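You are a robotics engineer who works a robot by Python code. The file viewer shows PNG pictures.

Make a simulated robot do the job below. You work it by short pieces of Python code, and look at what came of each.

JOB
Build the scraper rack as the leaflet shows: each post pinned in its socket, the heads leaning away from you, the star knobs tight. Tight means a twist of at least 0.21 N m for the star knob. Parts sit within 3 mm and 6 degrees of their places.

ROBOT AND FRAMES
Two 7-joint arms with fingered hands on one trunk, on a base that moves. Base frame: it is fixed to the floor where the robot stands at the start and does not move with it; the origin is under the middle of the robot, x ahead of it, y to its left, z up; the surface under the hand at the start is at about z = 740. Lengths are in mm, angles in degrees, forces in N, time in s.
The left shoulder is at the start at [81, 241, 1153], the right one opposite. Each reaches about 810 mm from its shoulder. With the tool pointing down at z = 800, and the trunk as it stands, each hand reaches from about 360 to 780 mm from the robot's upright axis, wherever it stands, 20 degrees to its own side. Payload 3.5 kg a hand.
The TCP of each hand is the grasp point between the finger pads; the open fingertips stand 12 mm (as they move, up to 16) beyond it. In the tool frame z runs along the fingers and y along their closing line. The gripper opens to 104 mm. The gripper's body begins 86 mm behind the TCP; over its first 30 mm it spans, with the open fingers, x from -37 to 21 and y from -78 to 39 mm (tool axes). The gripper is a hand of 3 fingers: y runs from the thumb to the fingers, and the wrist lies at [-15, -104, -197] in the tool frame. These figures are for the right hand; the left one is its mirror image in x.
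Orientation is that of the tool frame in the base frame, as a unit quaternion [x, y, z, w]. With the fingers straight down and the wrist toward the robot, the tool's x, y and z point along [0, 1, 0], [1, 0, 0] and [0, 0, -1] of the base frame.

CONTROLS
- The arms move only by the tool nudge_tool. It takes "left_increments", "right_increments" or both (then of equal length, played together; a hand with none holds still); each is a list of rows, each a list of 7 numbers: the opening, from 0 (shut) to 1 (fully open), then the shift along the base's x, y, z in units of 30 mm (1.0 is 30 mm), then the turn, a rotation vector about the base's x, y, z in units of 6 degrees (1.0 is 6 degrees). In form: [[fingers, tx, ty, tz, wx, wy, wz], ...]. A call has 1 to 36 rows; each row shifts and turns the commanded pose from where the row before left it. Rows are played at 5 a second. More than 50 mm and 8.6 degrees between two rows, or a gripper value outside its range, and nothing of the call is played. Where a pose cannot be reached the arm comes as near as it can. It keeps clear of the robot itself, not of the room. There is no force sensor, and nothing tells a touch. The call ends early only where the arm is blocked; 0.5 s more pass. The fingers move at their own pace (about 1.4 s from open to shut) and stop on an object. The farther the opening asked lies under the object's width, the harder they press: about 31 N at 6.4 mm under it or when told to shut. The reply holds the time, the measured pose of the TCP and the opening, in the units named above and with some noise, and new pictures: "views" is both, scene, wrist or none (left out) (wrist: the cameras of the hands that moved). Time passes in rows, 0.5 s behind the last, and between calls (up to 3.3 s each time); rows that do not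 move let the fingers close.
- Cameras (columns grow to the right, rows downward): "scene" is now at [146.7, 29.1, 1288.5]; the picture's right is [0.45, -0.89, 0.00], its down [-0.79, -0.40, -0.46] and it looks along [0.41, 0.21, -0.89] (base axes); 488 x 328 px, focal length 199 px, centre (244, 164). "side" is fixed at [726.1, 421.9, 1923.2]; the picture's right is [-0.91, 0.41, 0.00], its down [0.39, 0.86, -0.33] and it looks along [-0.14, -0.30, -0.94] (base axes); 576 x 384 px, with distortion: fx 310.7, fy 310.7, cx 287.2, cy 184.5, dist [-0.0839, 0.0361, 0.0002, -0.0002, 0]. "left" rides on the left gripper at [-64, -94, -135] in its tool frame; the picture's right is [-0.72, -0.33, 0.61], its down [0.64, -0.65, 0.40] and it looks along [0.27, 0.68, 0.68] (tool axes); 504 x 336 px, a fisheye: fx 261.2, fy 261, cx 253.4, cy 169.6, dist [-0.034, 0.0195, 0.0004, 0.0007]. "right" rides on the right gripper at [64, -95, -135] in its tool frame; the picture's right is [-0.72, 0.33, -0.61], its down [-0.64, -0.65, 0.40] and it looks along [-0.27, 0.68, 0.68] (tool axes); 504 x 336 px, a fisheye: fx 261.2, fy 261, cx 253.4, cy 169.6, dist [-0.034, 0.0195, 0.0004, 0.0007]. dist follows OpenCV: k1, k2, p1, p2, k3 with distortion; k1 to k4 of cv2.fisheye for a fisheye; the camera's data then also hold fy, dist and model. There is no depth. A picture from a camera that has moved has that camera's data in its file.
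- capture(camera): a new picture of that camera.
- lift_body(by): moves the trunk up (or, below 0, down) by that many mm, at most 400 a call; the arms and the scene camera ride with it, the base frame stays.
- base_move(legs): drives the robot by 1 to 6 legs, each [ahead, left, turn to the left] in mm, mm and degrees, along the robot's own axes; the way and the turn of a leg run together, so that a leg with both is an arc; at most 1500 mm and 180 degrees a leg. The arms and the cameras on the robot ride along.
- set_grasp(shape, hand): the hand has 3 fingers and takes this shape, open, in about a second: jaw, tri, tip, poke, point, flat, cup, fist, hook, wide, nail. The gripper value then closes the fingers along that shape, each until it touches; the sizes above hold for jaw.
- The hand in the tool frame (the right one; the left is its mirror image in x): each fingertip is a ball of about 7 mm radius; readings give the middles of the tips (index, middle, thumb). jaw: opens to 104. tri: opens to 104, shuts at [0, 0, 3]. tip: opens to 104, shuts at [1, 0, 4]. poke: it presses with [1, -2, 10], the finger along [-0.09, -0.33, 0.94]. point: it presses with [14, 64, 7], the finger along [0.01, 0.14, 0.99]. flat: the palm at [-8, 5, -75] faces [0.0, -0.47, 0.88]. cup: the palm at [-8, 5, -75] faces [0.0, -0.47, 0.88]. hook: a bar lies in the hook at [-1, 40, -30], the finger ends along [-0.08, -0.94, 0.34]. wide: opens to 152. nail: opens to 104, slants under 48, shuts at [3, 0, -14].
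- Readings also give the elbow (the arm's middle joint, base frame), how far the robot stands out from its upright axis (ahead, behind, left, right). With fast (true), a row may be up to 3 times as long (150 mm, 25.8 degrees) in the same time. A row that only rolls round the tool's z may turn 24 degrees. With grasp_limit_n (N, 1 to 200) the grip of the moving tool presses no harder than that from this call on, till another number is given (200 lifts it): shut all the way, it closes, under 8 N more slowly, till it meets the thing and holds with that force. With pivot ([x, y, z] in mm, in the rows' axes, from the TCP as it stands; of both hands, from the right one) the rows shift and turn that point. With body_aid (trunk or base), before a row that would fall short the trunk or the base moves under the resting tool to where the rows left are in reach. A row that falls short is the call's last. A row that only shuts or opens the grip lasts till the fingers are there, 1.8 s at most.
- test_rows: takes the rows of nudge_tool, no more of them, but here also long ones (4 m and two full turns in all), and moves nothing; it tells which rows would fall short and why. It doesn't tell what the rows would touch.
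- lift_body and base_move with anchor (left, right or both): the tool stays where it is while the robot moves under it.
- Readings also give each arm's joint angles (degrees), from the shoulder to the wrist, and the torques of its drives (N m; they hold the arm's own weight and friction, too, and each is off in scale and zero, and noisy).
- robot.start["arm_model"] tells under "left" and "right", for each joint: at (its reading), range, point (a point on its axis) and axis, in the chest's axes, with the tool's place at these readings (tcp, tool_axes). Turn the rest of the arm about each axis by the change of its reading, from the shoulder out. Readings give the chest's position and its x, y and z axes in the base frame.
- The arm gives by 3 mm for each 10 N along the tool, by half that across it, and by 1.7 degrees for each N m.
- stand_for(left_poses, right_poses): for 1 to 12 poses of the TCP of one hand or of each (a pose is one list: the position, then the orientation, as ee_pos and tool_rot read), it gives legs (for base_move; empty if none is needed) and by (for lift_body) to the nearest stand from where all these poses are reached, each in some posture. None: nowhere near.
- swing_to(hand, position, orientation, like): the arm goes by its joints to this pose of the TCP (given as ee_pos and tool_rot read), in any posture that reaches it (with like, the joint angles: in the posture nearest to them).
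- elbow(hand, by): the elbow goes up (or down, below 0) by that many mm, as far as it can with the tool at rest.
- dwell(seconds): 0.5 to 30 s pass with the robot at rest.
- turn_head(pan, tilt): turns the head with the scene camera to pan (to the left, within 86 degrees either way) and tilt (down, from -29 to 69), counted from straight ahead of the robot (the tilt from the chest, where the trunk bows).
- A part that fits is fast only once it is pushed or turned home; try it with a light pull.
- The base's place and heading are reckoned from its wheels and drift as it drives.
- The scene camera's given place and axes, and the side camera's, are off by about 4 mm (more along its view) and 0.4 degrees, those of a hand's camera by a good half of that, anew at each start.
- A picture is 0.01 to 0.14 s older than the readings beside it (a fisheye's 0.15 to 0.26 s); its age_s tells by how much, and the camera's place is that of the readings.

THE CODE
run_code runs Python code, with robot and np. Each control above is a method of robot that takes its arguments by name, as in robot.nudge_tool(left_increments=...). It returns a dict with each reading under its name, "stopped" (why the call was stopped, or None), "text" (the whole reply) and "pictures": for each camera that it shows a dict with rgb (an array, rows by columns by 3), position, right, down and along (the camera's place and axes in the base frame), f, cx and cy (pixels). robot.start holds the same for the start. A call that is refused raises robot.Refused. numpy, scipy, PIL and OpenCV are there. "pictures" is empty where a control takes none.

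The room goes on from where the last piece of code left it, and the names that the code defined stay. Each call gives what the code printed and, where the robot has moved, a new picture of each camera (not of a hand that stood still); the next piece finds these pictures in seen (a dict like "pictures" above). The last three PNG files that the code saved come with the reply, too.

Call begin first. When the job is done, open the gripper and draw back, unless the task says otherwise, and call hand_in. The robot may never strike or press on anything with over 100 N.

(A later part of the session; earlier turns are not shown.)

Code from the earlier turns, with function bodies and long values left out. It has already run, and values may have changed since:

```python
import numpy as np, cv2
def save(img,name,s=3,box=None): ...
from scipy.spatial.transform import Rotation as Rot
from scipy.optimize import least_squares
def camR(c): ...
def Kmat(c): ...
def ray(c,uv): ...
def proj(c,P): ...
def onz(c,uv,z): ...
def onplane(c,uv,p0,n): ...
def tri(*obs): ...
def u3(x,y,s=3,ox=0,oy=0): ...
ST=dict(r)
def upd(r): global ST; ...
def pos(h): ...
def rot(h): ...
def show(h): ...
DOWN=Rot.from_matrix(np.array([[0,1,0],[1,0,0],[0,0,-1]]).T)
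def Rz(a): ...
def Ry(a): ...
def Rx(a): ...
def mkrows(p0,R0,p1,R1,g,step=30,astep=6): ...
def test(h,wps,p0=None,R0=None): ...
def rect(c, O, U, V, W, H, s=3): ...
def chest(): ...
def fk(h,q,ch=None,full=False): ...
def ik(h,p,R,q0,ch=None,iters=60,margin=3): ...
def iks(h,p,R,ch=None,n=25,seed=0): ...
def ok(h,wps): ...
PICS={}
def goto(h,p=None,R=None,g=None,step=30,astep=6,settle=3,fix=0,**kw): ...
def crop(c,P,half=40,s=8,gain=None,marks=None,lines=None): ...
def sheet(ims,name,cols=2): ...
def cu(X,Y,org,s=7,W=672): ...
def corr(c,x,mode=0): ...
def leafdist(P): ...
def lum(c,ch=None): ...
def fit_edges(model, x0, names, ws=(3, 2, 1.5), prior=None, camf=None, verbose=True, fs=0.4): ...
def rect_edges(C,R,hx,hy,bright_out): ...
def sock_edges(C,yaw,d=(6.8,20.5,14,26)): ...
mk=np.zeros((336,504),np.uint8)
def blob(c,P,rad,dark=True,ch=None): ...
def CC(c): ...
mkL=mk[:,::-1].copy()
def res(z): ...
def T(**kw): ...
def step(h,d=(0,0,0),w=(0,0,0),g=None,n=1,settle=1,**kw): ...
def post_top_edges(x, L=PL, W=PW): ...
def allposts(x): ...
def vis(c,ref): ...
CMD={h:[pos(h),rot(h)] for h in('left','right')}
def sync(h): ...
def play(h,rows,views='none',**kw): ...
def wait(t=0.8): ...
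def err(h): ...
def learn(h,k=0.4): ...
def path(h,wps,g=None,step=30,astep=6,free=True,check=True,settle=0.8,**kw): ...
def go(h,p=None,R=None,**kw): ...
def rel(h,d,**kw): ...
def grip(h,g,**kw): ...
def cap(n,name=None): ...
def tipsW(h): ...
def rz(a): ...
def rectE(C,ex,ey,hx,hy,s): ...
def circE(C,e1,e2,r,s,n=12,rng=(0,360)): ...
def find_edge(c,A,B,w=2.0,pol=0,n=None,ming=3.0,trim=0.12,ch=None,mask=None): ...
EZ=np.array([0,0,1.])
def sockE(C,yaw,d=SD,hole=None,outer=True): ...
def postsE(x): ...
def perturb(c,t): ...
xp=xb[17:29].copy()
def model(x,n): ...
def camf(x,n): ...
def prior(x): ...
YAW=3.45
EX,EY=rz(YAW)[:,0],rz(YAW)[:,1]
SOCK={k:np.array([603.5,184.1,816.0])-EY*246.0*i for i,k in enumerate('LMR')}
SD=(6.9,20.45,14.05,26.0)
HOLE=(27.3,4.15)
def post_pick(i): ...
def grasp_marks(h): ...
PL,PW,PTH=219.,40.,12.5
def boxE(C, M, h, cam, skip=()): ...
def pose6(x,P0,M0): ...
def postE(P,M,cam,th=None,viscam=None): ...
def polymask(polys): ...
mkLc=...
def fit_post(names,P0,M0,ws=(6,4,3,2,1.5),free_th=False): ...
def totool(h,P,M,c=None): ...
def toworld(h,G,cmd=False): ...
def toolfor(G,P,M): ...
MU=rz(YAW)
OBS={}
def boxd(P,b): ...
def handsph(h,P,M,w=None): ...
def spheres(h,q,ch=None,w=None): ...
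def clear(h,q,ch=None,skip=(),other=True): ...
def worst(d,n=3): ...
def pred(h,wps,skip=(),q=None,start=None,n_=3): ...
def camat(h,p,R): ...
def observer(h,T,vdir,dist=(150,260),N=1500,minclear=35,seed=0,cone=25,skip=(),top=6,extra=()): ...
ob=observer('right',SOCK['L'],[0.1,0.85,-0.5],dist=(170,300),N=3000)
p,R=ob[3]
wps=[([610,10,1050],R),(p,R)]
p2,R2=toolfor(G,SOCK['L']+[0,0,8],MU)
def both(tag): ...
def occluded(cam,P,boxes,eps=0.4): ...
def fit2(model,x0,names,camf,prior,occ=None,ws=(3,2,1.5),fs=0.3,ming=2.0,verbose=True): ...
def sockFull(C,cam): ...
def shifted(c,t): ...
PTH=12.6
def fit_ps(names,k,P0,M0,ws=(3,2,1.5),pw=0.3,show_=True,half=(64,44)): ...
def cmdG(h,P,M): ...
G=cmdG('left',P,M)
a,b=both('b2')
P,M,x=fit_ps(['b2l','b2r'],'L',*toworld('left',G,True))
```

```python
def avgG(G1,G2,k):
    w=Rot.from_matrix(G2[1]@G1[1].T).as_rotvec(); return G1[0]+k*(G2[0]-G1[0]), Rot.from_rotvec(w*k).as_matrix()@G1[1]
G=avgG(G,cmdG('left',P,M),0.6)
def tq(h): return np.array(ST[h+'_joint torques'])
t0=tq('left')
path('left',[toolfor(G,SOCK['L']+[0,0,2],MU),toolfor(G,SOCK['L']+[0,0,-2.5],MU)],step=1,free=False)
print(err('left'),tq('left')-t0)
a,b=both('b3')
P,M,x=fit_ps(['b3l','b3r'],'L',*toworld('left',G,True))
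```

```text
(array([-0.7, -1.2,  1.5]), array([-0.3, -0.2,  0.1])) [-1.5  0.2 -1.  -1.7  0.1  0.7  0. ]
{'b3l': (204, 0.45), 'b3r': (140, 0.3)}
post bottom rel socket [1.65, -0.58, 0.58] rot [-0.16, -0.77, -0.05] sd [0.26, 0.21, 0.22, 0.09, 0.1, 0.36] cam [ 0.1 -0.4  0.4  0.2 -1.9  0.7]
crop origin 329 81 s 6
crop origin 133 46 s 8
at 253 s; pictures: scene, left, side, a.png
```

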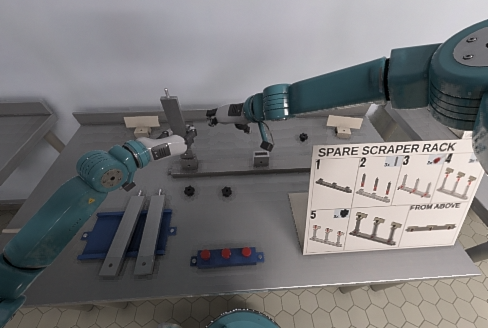

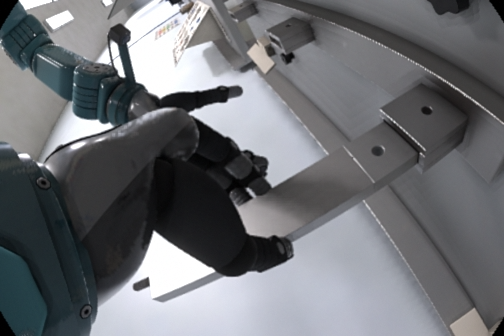

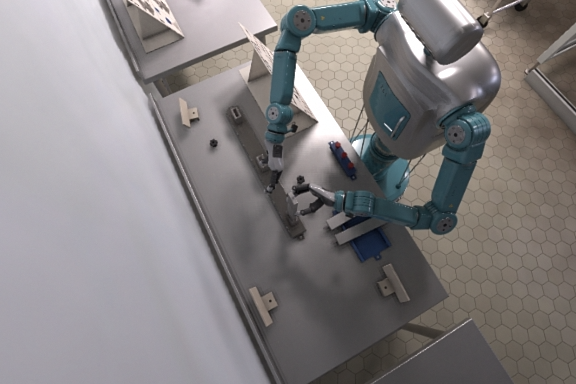

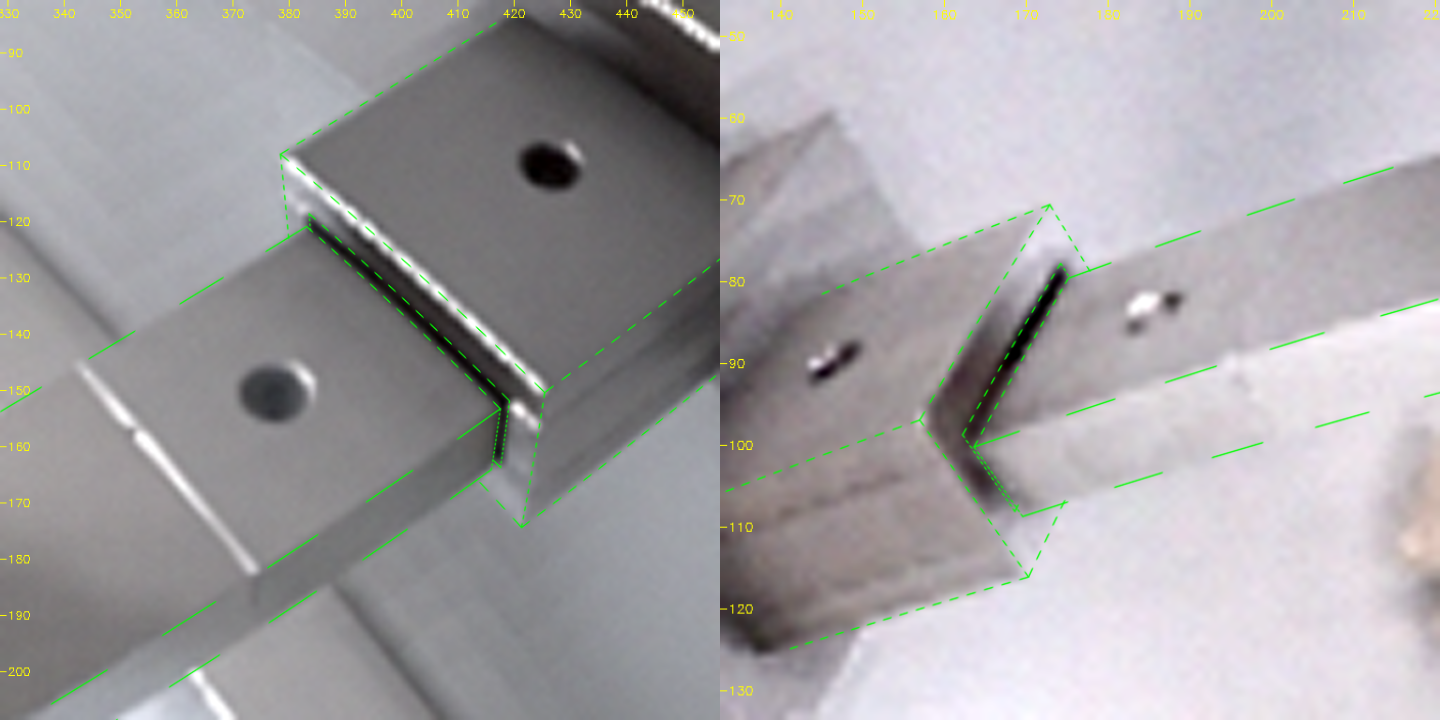

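```python
def retry(h,d,up=4,down=4):
    p,R=CMD[h]; d=MU@np.array([d[0],d[1],0.])
    path(h,[(p+[0,0,up],R),(p+d+[0,0,up],R),(p+d+[0,0,up-down],R)],step=1.4,free=False,check=False)
retry('left',(-1.6,0.7))
print(err('left'),tq('left')-t0)
a,b=both('b4')
P,M,x=fit_ps(['b4l','b4r'],'L',SOCK['L']+[0,0,-1],MU)
```

```text
(array([-0.8,  0. , -0.9]), array([-0.2,  0. ,  0.2])) [-0.2 -0.  -0.   0.   0.   0.1  0. ]
{'b4l': (161, 0.49), 'b4r': (136, 0.41)}
post bottom rel socket [-0.69, 0.62, -1.19] rot [-0.34, -0.15, -0.14] sd [0.3, 0.22, 0.36, 0.09, 0.11, 0.38] cam [ 0.5 -0.7  1.2  0.8 -0.2 -0.6]
crop origin 326 83 s 6
crop origin 133 46 s 8
at 255 s; pictures: scene, side, a.png
```

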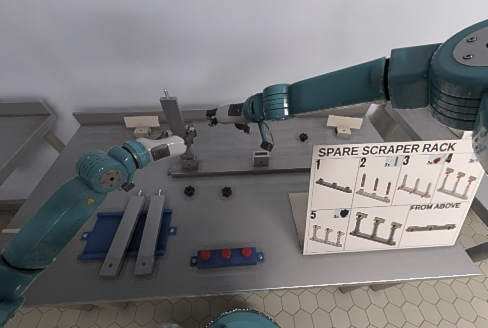

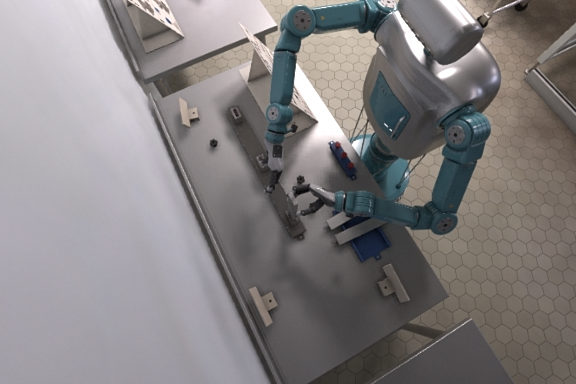

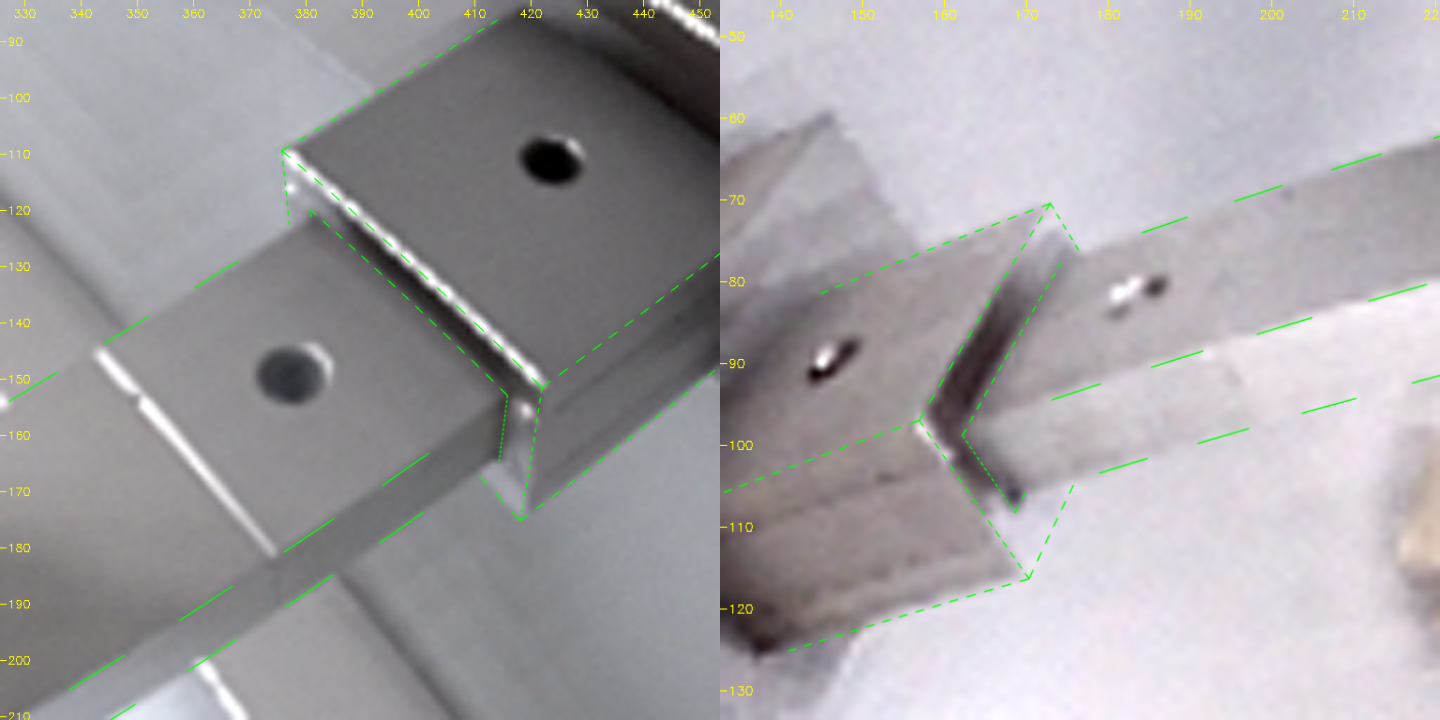

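```python
def feed(h,d,steps,lim=0.7,joints=(4,5,6),t0=None,sp=2.0):
    t0=tq(h) if t0 is None else t0; d=np.array(d,float); s=0
    for st in steps:
        rel(h,d*st,step=sp,free=False,check=False,settle=0.5); s+=st
        dt=tq(h)-t0; print(round(s,1),np.round(dt,2).tolist(),err(h)[0])
        if np.abs(dt[list(joints)]).max()>lim: print('load'); break
    return s
s=feed('left',[0,0,-1],[3,5,5,5,5,5,5,5,4,3,2,2,2,2],t0=t0)
a,b=both('b5')
P,M,x=fit_ps(['b5l','b5r'],'L',SOCK['L']+[0,0,-min(49,s+1)],MU)
```

```text
3 [-0.05, 0.12, -0.16, -0.41, 0.04, 0.02, -0.02] [ 0.  -0.1 -0.2]
8 [-0.19, 0.25, 0.13, 0.22, 0.08, 0.02, -0.04] [ 0.8 -0.8 -0.2]
13 [-0.22, 0.53, -0.23, -0.15, 0.04, 0.03, 0.01] [-0.1 -1.3  0.1]
18 [0.4, 0.07, 0.21, -0.12, 0.05, 0.01, -0.04] [-0.4 -1.3  1.2]
23 [-0.03, 0.28, 0.4, 0.09, -0.02, 0.06, -0.06] [-0.6 -0.2 -1. ]
28 [-0.31, 0.74, 0.58, -0.19, -0.12, 0.09, -0.08] [-0.3  0.7 -1.1]
33 [-0.27, -0.43, 0.16, 0.24, 0.03, 0.04, -0.07] [ 0.2 -1.4 -1.9]
38 [-0.67, -0.05, -0.13, 0.12, 0.07, 0.09, 0.03] [-1.  -1.3 -1.5]
42 [-0.54, -0.29, -0.35, 0.47, 0.14, 0.01, -0.01] [-1.8 -1.1 -1.5]
45 [-0.36, -0.05, -0.2, 0.48, 0.14, 0.04, 0.05] [ 0.2 -2.2  0.1]
47 [-0.27, -0.09, -0.14, 0.08, 0.1, 0.0, 0.01] [ 1.  -0.1  0.6]
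49 [-2.36, 0.39, -1.27, -1.17, 0.13, 0.85, 0.08] [ 0.6 -1.5  0.6]
load
{'b5l': (145, 0.45), 'b5r': (113, 0.34)}
post bottom rel socket [-0.51, -0.29, -46.41] rot [0.01, 0.21, 0.62] sd [0.43, 0.3, 0.51, 0.12, 0.16, 0.45] cam [-1.   0.   1.9 -0.4 -3.4  1.9]
crop origin 275 116 s 6
crop origin 133 46 s 8
at 272 s; pictures: scene, left, side, a.png
```

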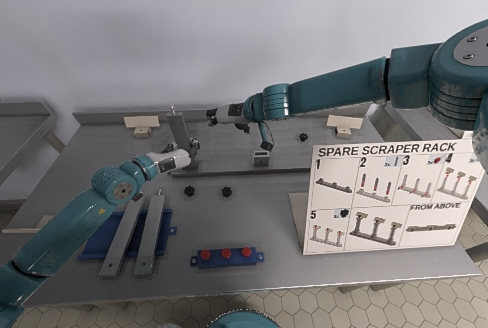

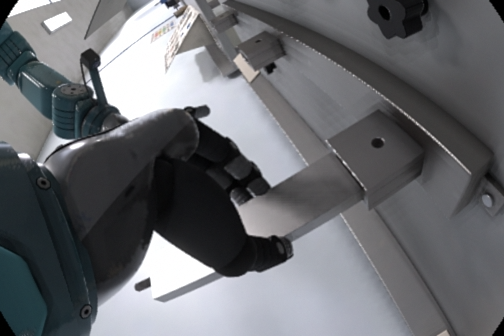

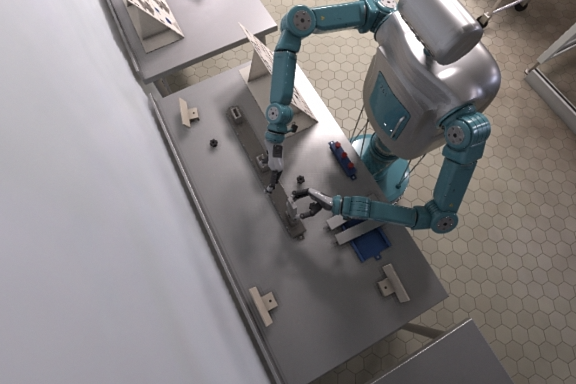

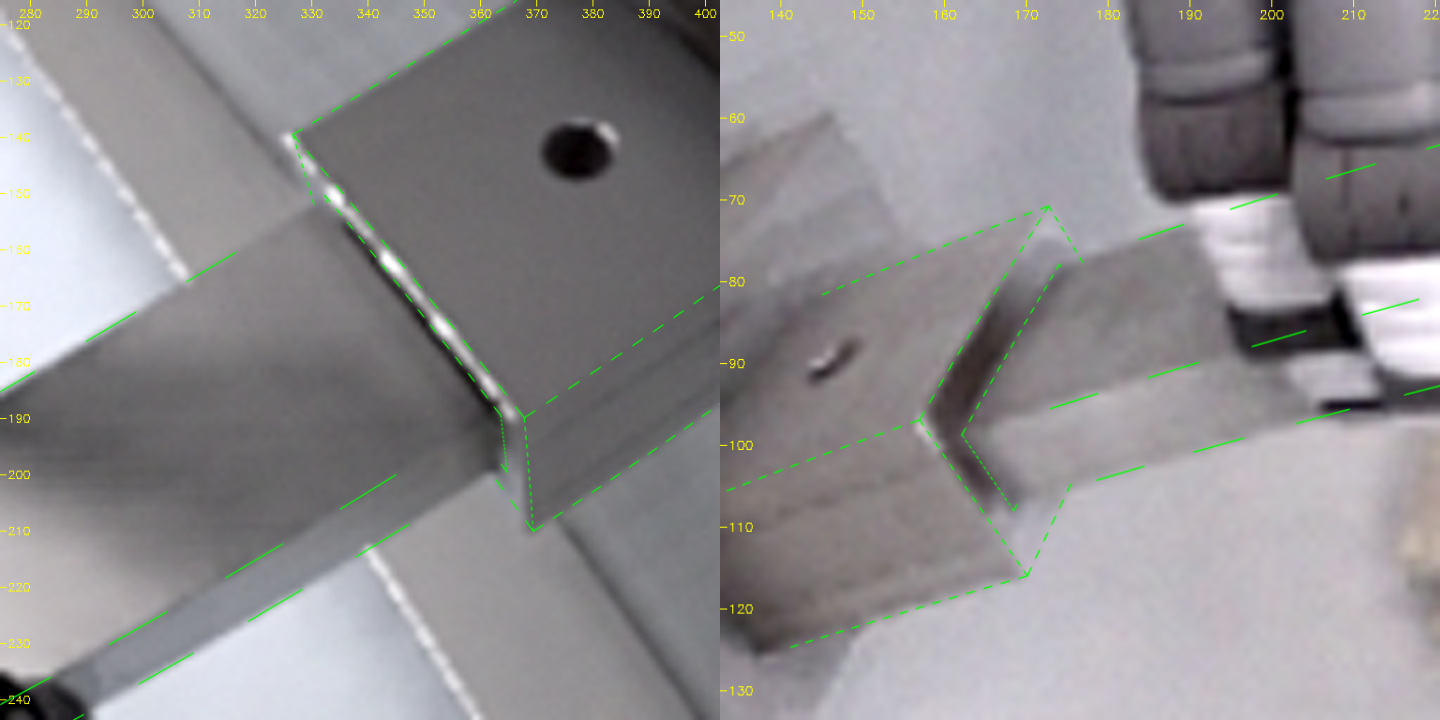

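```python
feed('left',[0,0,-1],[2],t0=t0,lim=3); feed('left',[0,0,1],[2.5],t0=t0,lim=3)
grip('left',0.45); grip('left',0.7)
rel('left',-EX*60+[0,0,25],step=15)
a,b=both('b6'); a['mask']=mkL
P,M,x=fit_ps(['b6l','b6r'],'L',SOCK['L']+[0,0,-49],MU,half=(120,120))
```

```text
path err [-1.2 -1.6  2.9] [-0.3 -0.2  0.2]
2 [-3.61, 0.67, -1.96, -2.46, 0.12, 1.47, 0.17] [-1.2 -1.6  2.9]
2.5 [-2.25, 0.29, -1.34, -1.47, 0.09, 0.95, 0.08] [ 0.  -1.2 -0.8]
left width 48.1 tips [[-6.2, 29.6, 3.7], [10.0, 30.8, 4.1], [-0.3, -31.6, 3.8]]
left width 70.7 tips [[-6.1, 43.2, 4.0], [10.9, 43.3, 4.1], [0.0, -44.6, 3.0]]
{'b6l': (149, 0.66), 'b6r': (120, 0.29)}
post bottom rel socket [-0.24, -0.07, -48.14] rot [0.08, -0.09, -0.03] sd [0.43, 0.45, 0.63, 0.24, 0.18, 0.41] cam [-1.6  0.3  0.6 -1.3 -1.5  0.7]
crop origin 249 82 s 3
crop origin 57 -30 s 3
at 279 s; pictures: scene, left, side, a.png
```

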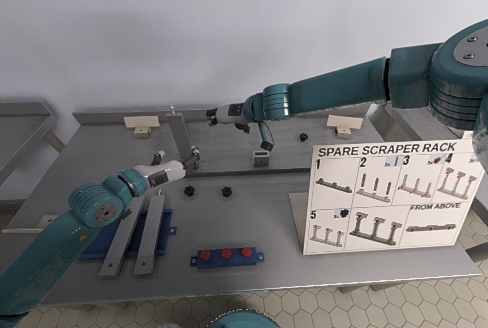

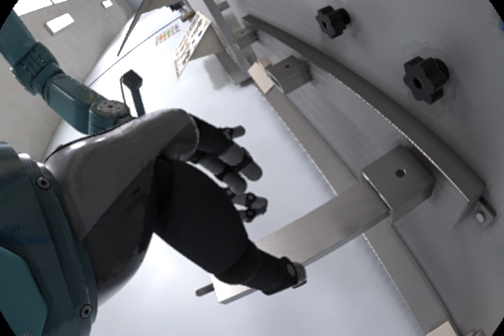

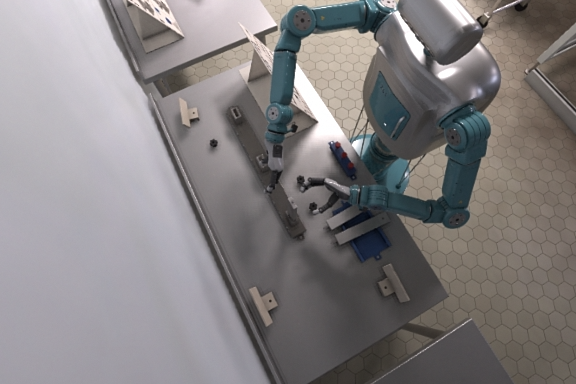

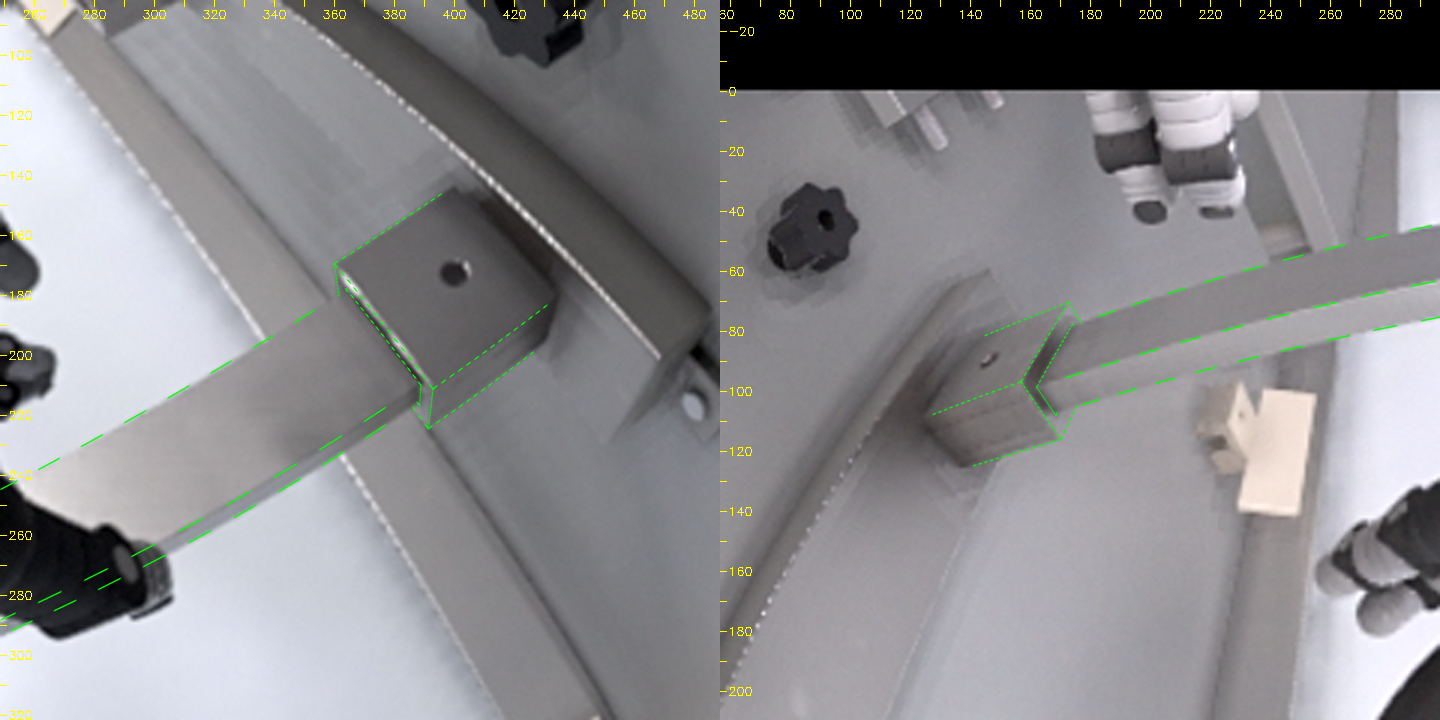

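```python
def addpost(k): OBS['post'+k]=(SOCK[k]+[0,0,75],MU,(7,21,122))
addpost('L')
wps=[([625,10,1000],CMD['right'][1]),([560,-40,1130],Rz(YAW)*DOWN)]
print(pred('right',wps)); path('right',wps)
C,R=post_pick(2)
wps=[([490,260,940],CMD['left'][1]),(C+[20,0,120],R),(C+[0,1,24],R)]
print(pred('left',wps)); path('left',wps,g=0.5,astep=5)
show('left')
c=cap('left','c1'); c['mask']=mkLc
def two(x): return postsE(np.r_[x[:6],xp[6:]])[:8]
x,sd_=fit_edges(lambda x,n:two(x),xp[:6],['c1'],prior=lambda x:(x-xp[:6])*.1); print(x-xp[:6])
sheet([crop(CC(c),pos('left'),half=120,s=4,marks=np.vstack([tipsW('left'),tipsW('left')-[0,0,24]]),lines=[e[:2] for e in two(xp)])],'a.png',1)
```

```text
({'postL': 51, 'leaf': 67, 'arm': 88}, 0, [147, 13, -121, 90, -78, 60, -112])
({'cradle': 1, 'table': 32, 'postL': 55}, 0, [34, 60, -33, 92, -78, 88, 110])
left pos [375.3 328.5 789.9] w 51.6 x [0.965, 0.002, -0.264] y [0.002, -1.0, -0.002] z [-0.264, 0.002, -0.965] 
   q [33.7, 59.7, -33.1, 91.9, -78.1, 87.5, 110.6] tq [8.31, 7.81, 4.92, 1.3, 0.65, 0.2, -0.04] elb [169.4, 492.2, 1011.3] t 290.9
{'c1': (86, 0.6)}
[ 1.3  1.9 -0.1  1.   0.8 -0.2]
crop origin 145 98 s 4
at 291 s; pictures: scene, right, left, side, a.png
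```

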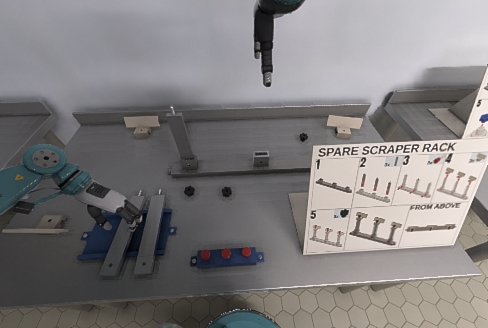

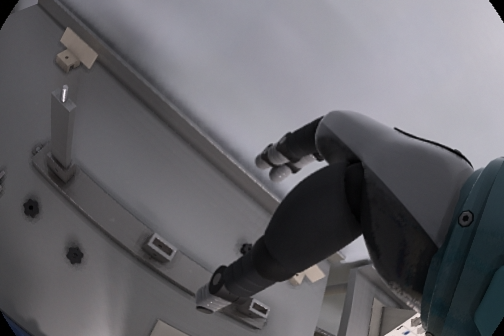

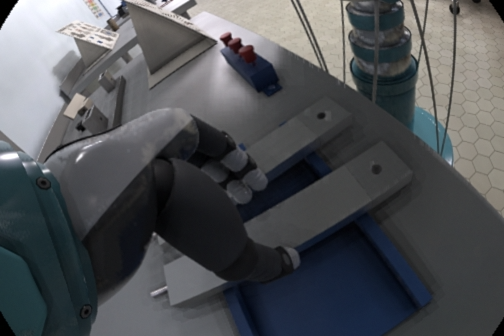

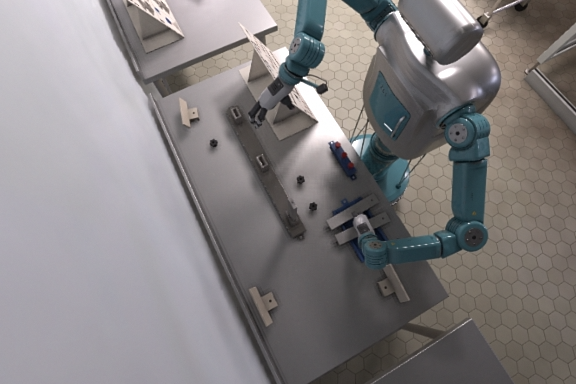

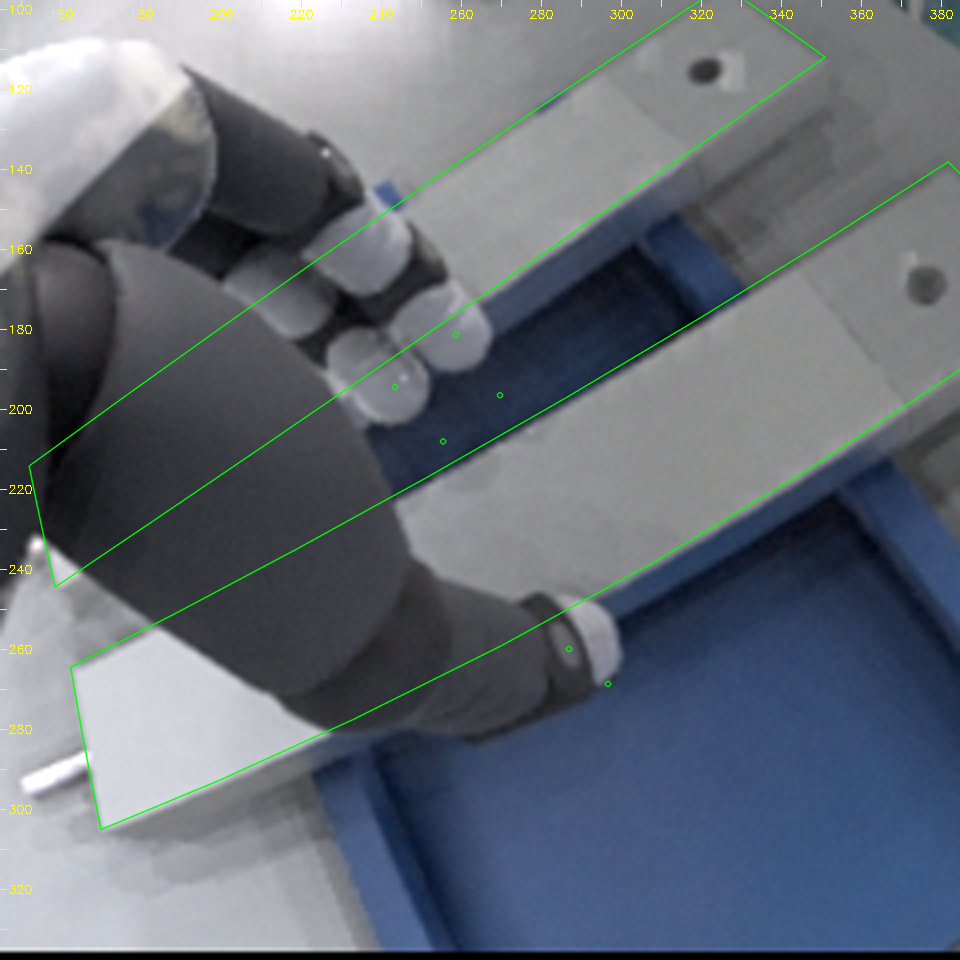

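```python
GL1=G
go('left',C+[0,0.7,-0.7],step=8); print(err('left'))
grip('left',0.42); grip('left',0.25)
rel('left',[0,0,40],step=8); show('left')
c=cap('left','c2'); c['mask']=mkLc
P,M,x,sd_=fit_post(['c2'],*toworld('left',GL1),ws=(3,2,1.5)); print(x); print('tips in post frame',(tipsW('left')-P)@M)
G=totool('left',P,M)
sheet([crop(CC(c),pos('left'),half=160,s=3,marks=tipsW('left'),lines=[e[:2] for e in postE(P,M,c['position'])])],'a.png',1)
RD=Rz(YAW)*DOWN
for HB in ([520,20,830],[540,0,830],[520,50,850]):
    pL,RLh=toolfor(G,HB,MU); wl=[(CMD['left'][0]+[0,0,90],CMD['left'][1]),([470,200,950],RLh),(pL,RLh)]
    pR=np.array(HB)+[0,0,PL-11]
    print(HB,pred('left',wl),test('left',wl)[:60]); print(pred('right',[(pR+[0,0,70],RD),(pR,RD)]))
```

```text
(array([ 0.9, -0.8, -1. ]), array([-0. ,  0.1,  0. ]))
left width 42.7 tips [[-5.4, 28.8, 4.0], [10.4, 28.8, 4.0], [-0.1, -30.4, 3.0]]
left width 30.1 tips [[-6.2, 23.2, 4.3], [10.8, 24.9, 4.3], [0.6, -26.0, 2.7]]
left pos [375.7 327.6 805.1] w 30.9 x [0.965, 0.004, -0.264] y [0.004, -1.0, -0.001] z [-0.264, -0.001, -0.965] 
   q [34.8, 60.8, -32.8, 93.5, -76.9, 88.3, 112.2] tq [8.7, 7.78, 5.9, 1.76, 0.95, 0.29, 0.04] elb [171.8, 495.3, 1016.9] t 298.6
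{'c2': (75, 0.53)}
[ 1.2  5.2  4.1  0.7  0.7 -1.4 12.6]
tips in post frame [[  0.1 -25.5 107. ]
 [  4.4 -25.5 123.5]
 [  1.5  23.6 110.5]]
crop origin 105 58 s 3
[520, 20, 830] ({'cradle': 46, 'table': 77, 'pins': 97}, 4, [5, -17, -17, 127, -161, 55, 67]) left hand would fall short: row 5 (row 5: the arm would meet
({'postL': 129, 'leaf': 164, 'sockM': 212}, 0, [144, 3, -124, 99, -88, 54, -89])
[540, 0, 830] ({'cradle': 46, 'table': 77, 'postL': 91}, 4, [8, -20, -17, 121, -161, 53, 65]) left hand would fall short: row 6 (row 6: the arm would meet
({'leaf': 145, 'postL': 148, 'sockM': 207}, 0, [142, 6, -125, 98, -89, 53, -93])
[520, 50, 850] ({'cradle': 46, 'table': 77, 'postL': 93}, 4, [11, -2, -20, 131, -161, 56, 85]) every row is in reach
left fingertips at the last pose, as n
({'postL': 106, 'leaf': 177, 'sockM': 240}, 0, [144, -1, -121, 93, -83, 56, -93])
at 299 s; pictures: scene, left, side, a.png
```

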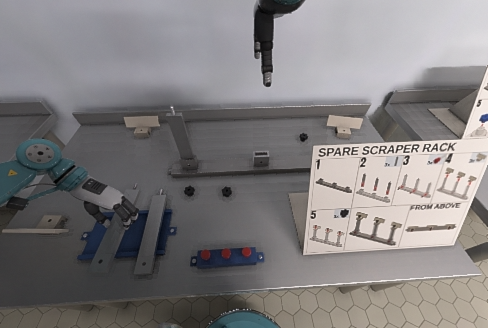

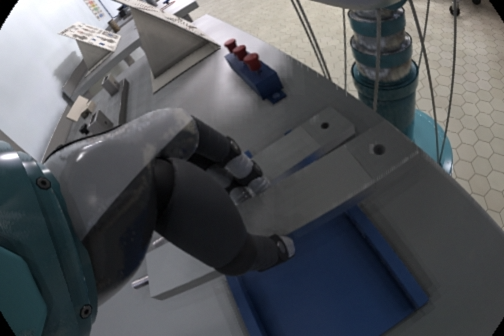

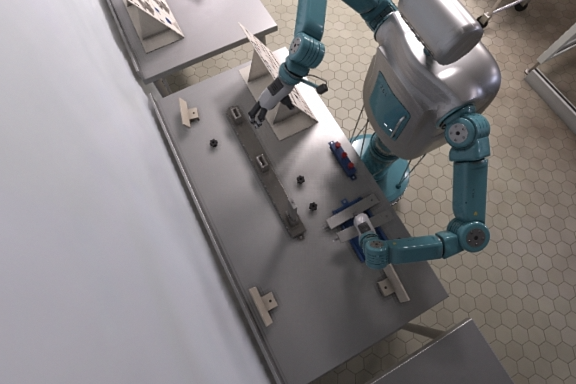

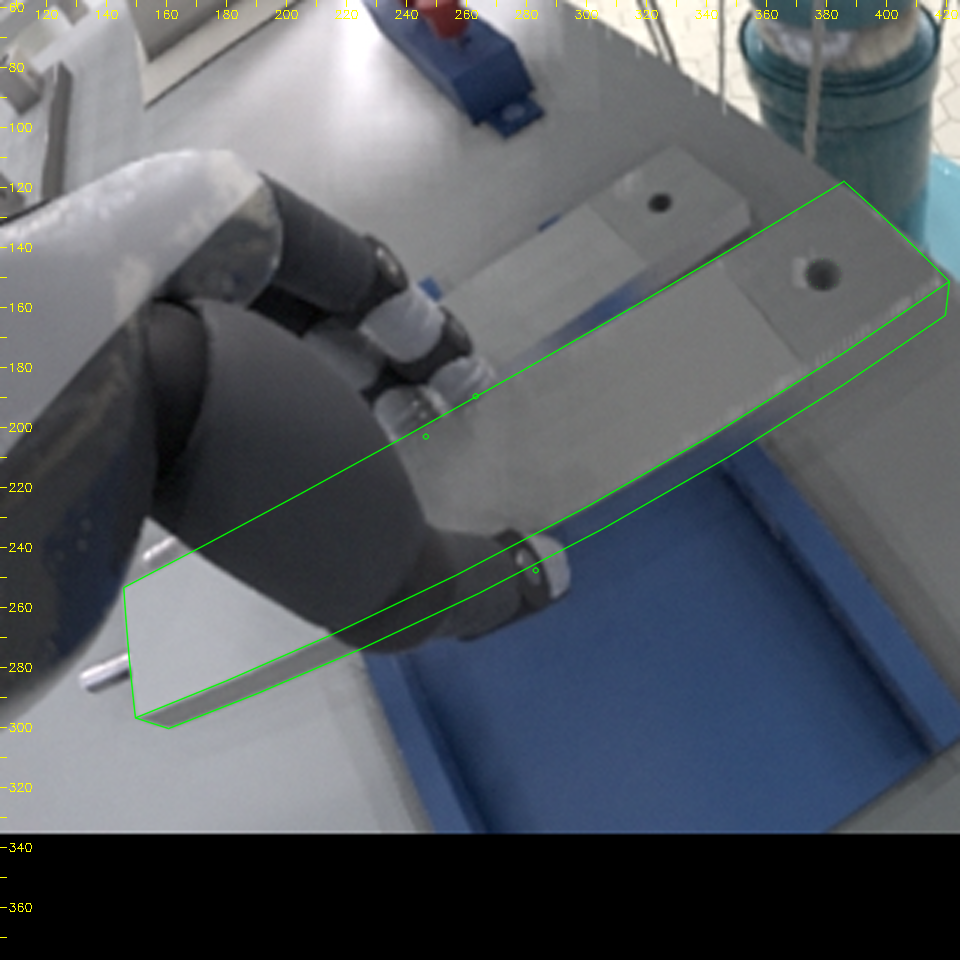

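```python
HB=np.array([525,65,850.])
wps=[([540,20,1170],RD)]; print(pred('right',wps)); path('right',wps,g=0.45)
pL,RLh=toolfor(G,HB,MU); wl=[(CMD['left'][0]+[0,0,90],CMD['left'][1]),([470,200,950],RLh),(pL,RLh)]
print(pred('left',wl)); path('left',wl,step=20,astep=4); show('left')
P,M=toworld('left',G); top=P+M[:,2]*PL
go('right',top+[0,0,45],RD,step=15); show('right')
a,b=both('c3')
mkRc=mkLc[:,::-1].copy(); b['mask']=polymask([[(504,130),(324,100),(269,135),(232,175),(232,195),(255,215),(250,232),(205,235),(200,265),(244,282),(280,285),(354,240),(404,336),(504,336)]])
P,M,x,sd_=fit_post(['c3l'],P,M,ws=(3,2,1.5)); print(x,sd_)
sheet([crop(CC(c),[252,168],half=168,s=2.5,marks=tipsW(c['hand']),lines=[e[:2] for e in postE(P,M,c['position'])]) for c in (a,b)],'a.png',2)
```

```text
({'leaf': 191, 'postL': 194, 'wall': 289}, 0, [149, 5, -115, 81, -73, 67, -112])
({'cradle': 46, 'table': 77, 'postL': 87}, 4, [16, 10, -23, 131, -161, 52, 97])
left pos [523.9  61.9 965. ] w 31.0 x [0.245, 0.041, 0.969] y [0.038, -0.999, 0.032] z [0.969, 0.029, -0.246] 
   q [18.4, 14.0, -26.9, 131.4, -163.7, 51.1, 104.3] tq [7.94, -0.96, 1.69, 5.17, -0.09, -1.45, -0.11] elb [151.5, 302.1, 860.0] t 309.0
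right pos [ 527.1   61.7 1116.5] w 46.7 x [-0.059, 0.998, -0.004] y [0.998, 0.059, -0.002] z [-0.001, -0.004, -1.0] 
   q [143.4, -0.7, -113.1, 83.2, -79.7, 66.2, -102.3] tq [14.35, 3.02, 5.33, -3.68, -0.45, -0.27, -0.02] elb [308.2, -210.9, 1352.3] t 311.2
{'c3l': (87, 0.3)}
[ 1.7 -0.6 -1.5  0.1 -0.  -0.5 12.6] [0.7 0.3 0.3 0.1 0.3 0.3 0. ]
crop origin 84 0 s 2.5
crop origin 84 0 s 2.5
at 311 s; pictures: scene, right, left, side, a.png
```

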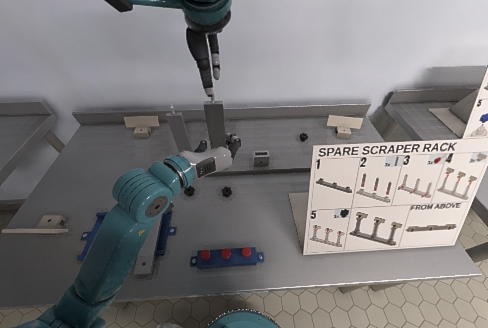

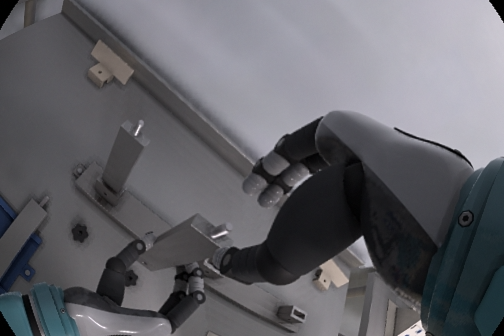

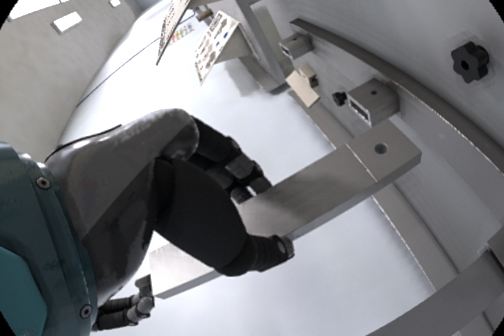

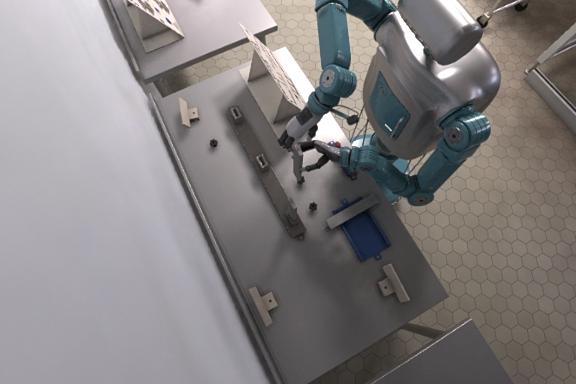

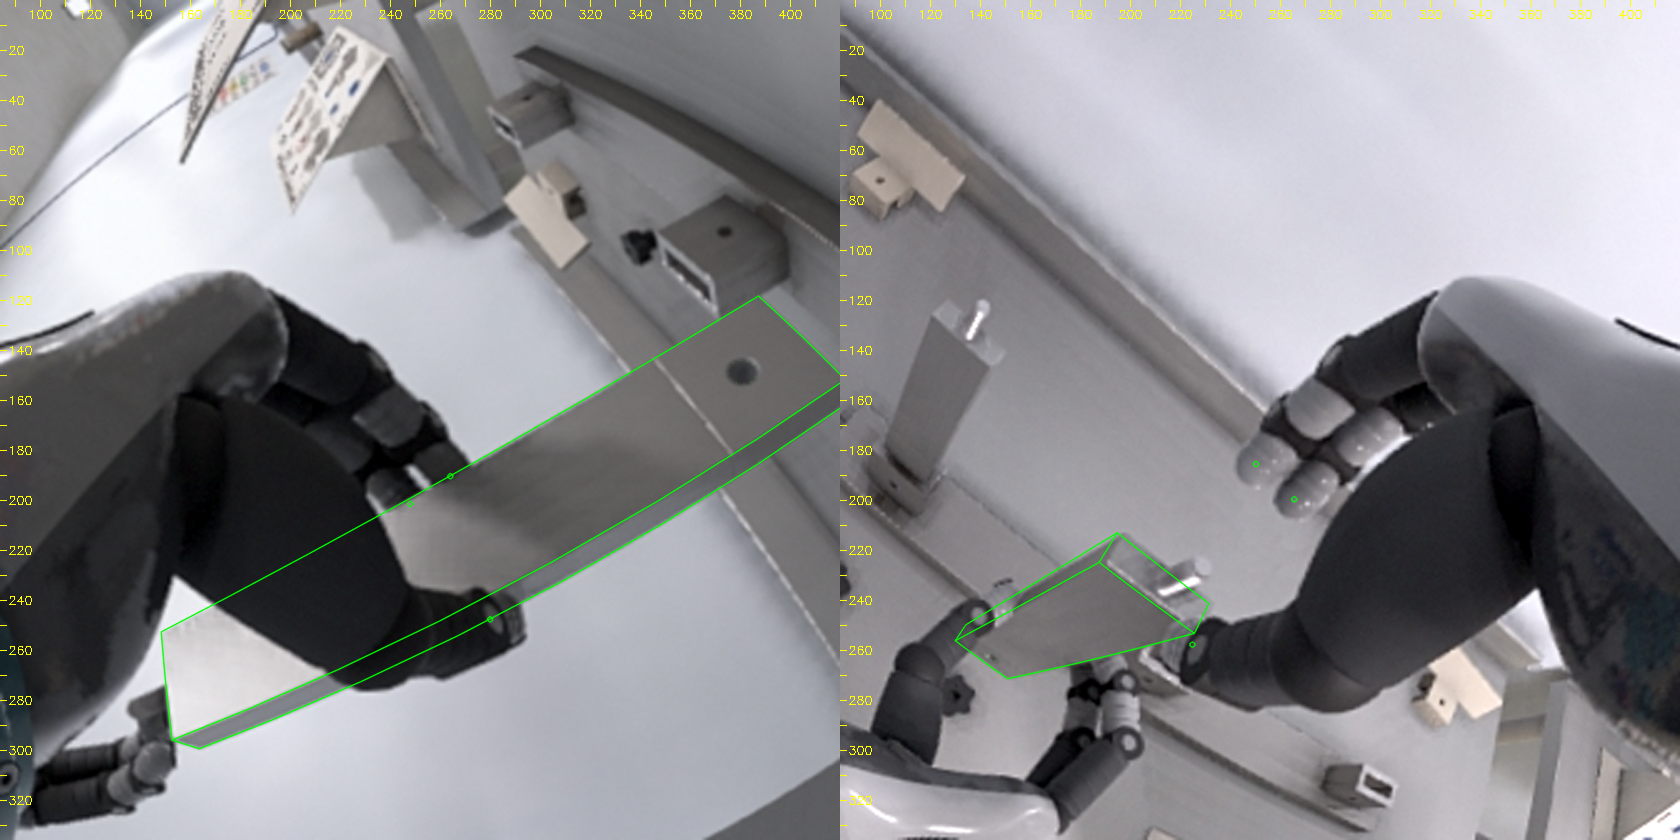

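```python
top=P+M[:,2]*PL
Rg=Rot.from_matrix(M)*DOWN
go('right',top+M@np.array([-0.5,0,-12]),Rg,step=8)
grip('right',0.2); print(tq('left'),tq('right')); grip('right',0.0); print(tq('left'),tq('right'))
a,b=both('c4'); mkRc=polymask([[(504,130),(324,100),(269,135),(228,185),(226,205),(240,222),(218,228),(213,258),(244,275),(280,282),(354,240),(404,336),(504,336)]]); b['mask']=mkRc
P,M,x,sd_=fit_post(['c4l'],P,M,ws=(3,2,1.5)); print(x); print('right tips in post frame',(tipsW('right')-P)@M)
sheet([crop(CC(c),[252,168],half=168,s=2.5,marks=tipsW(c['hand']),lines=[e[:2] for e in postE(P,M,c['position'])]) for c in (a,b)],'a.png',2)
```

```text
right width 21.3 tips [[6.0, 18.6, 3.6], [-10.2, 16.6, 4.0], [0.2, -19.4, 3.3]]
[ 8.1 -1.3  1.7  5.3 -0.1 -1.5 -0.2] [14.7  2.5  5.7 -3.3 -0.4 -0.2 -0. ]
right width 5.9 tips [[7.1, 9.9, 4.0], [-12.3, 10.3, 3.5], [0.0, -12.1, 1.8]]
[ 7.5 -1.2  1.5  4.8  0.  -1.5 -0.2] [14.6  2.6  6.4 -3.2 -0.3 -0.4 -0. ]
{'c4l': (68, 0.45)}
[-0.4 -4.7  1.  -2.7  0.3  0.5 12.6]
right tips in post frame [[ 11.3   2.6 201.2]
 [ 11.6 -16.8 200.7]
 [-10.8  -4.4 202.9]]
crop origin 84 0 s 2.5
crop origin 84 0 s 2.5
at 318 s; pictures: scene, right, side, a.png
```

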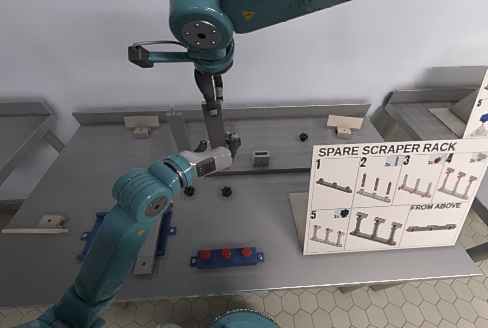

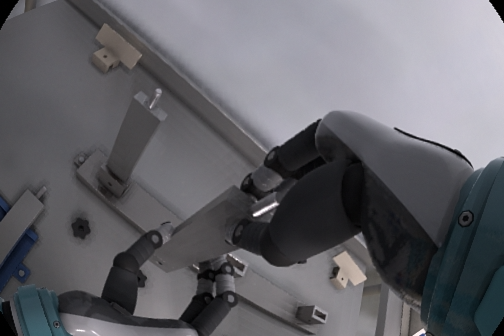

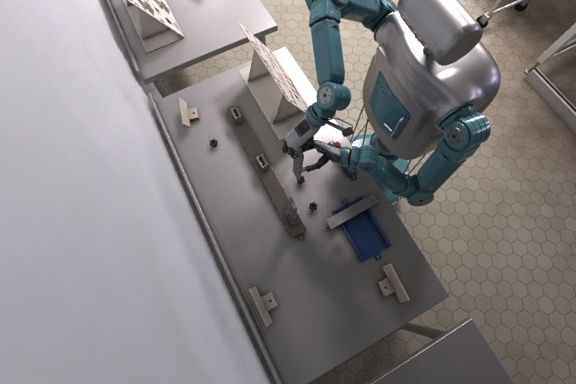

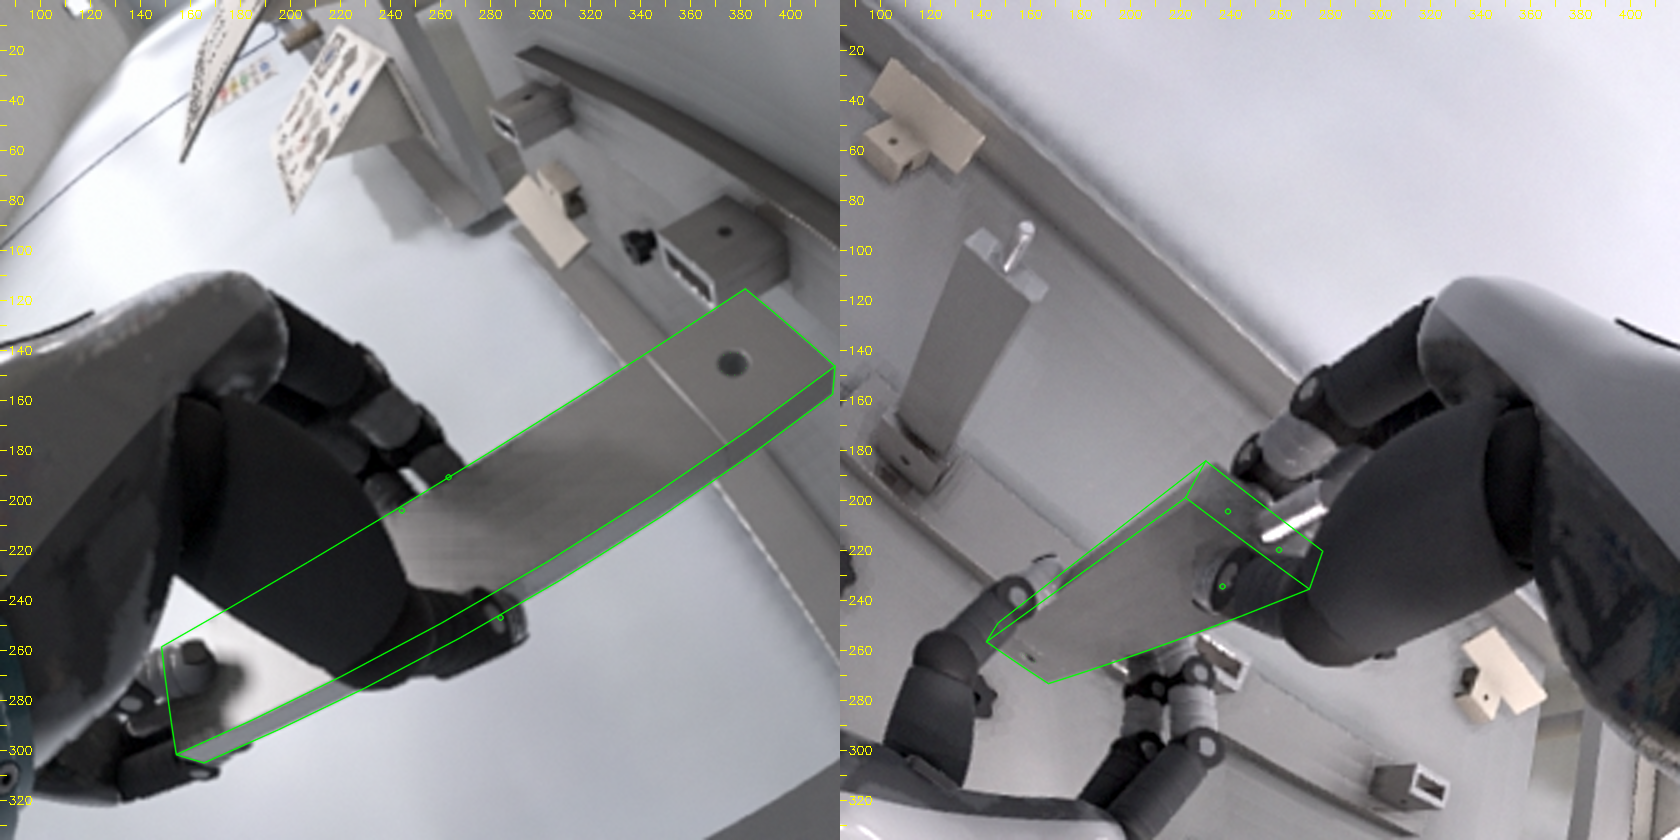

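```python
grip('right',0.3)
a,b=both('c5'); b['mask']=mkRc
P,M,x,sd_=fit_post(['c5l'],P,M,ws=(6,4,3,2,1.5)); print(x); print('right tips in post frame',(tipsW('right')-P)@M)
sheet([crop(CC(c),[252,168],half=168,s=2.5,marks=tipsW(c['hand']),lines=[e[:2] for e in postE(P,M,c['position'])]) for c in (a,b)],'a.png',2)
```

```text
right width 30.9 tips [[6.1, 22.4, 4.2], [-10.3, 21.4, 4.0], [0.4, -24.2, 3.6]]
{'c5l': (83, 0.28)}
[-0.5  3.4 -0.1  1.7  0.3 -0.3 12.6]
right tips in post frame [[ 23.2   4.5 201. ]
 [ 22.1 -11.9 200.9]
 [-23.5  -1.1 201.2]]
crop origin 84 0 s 2.5
crop origin 84 0 s 2.5
at 320 s; pictures: scene, right, side, a.png
```

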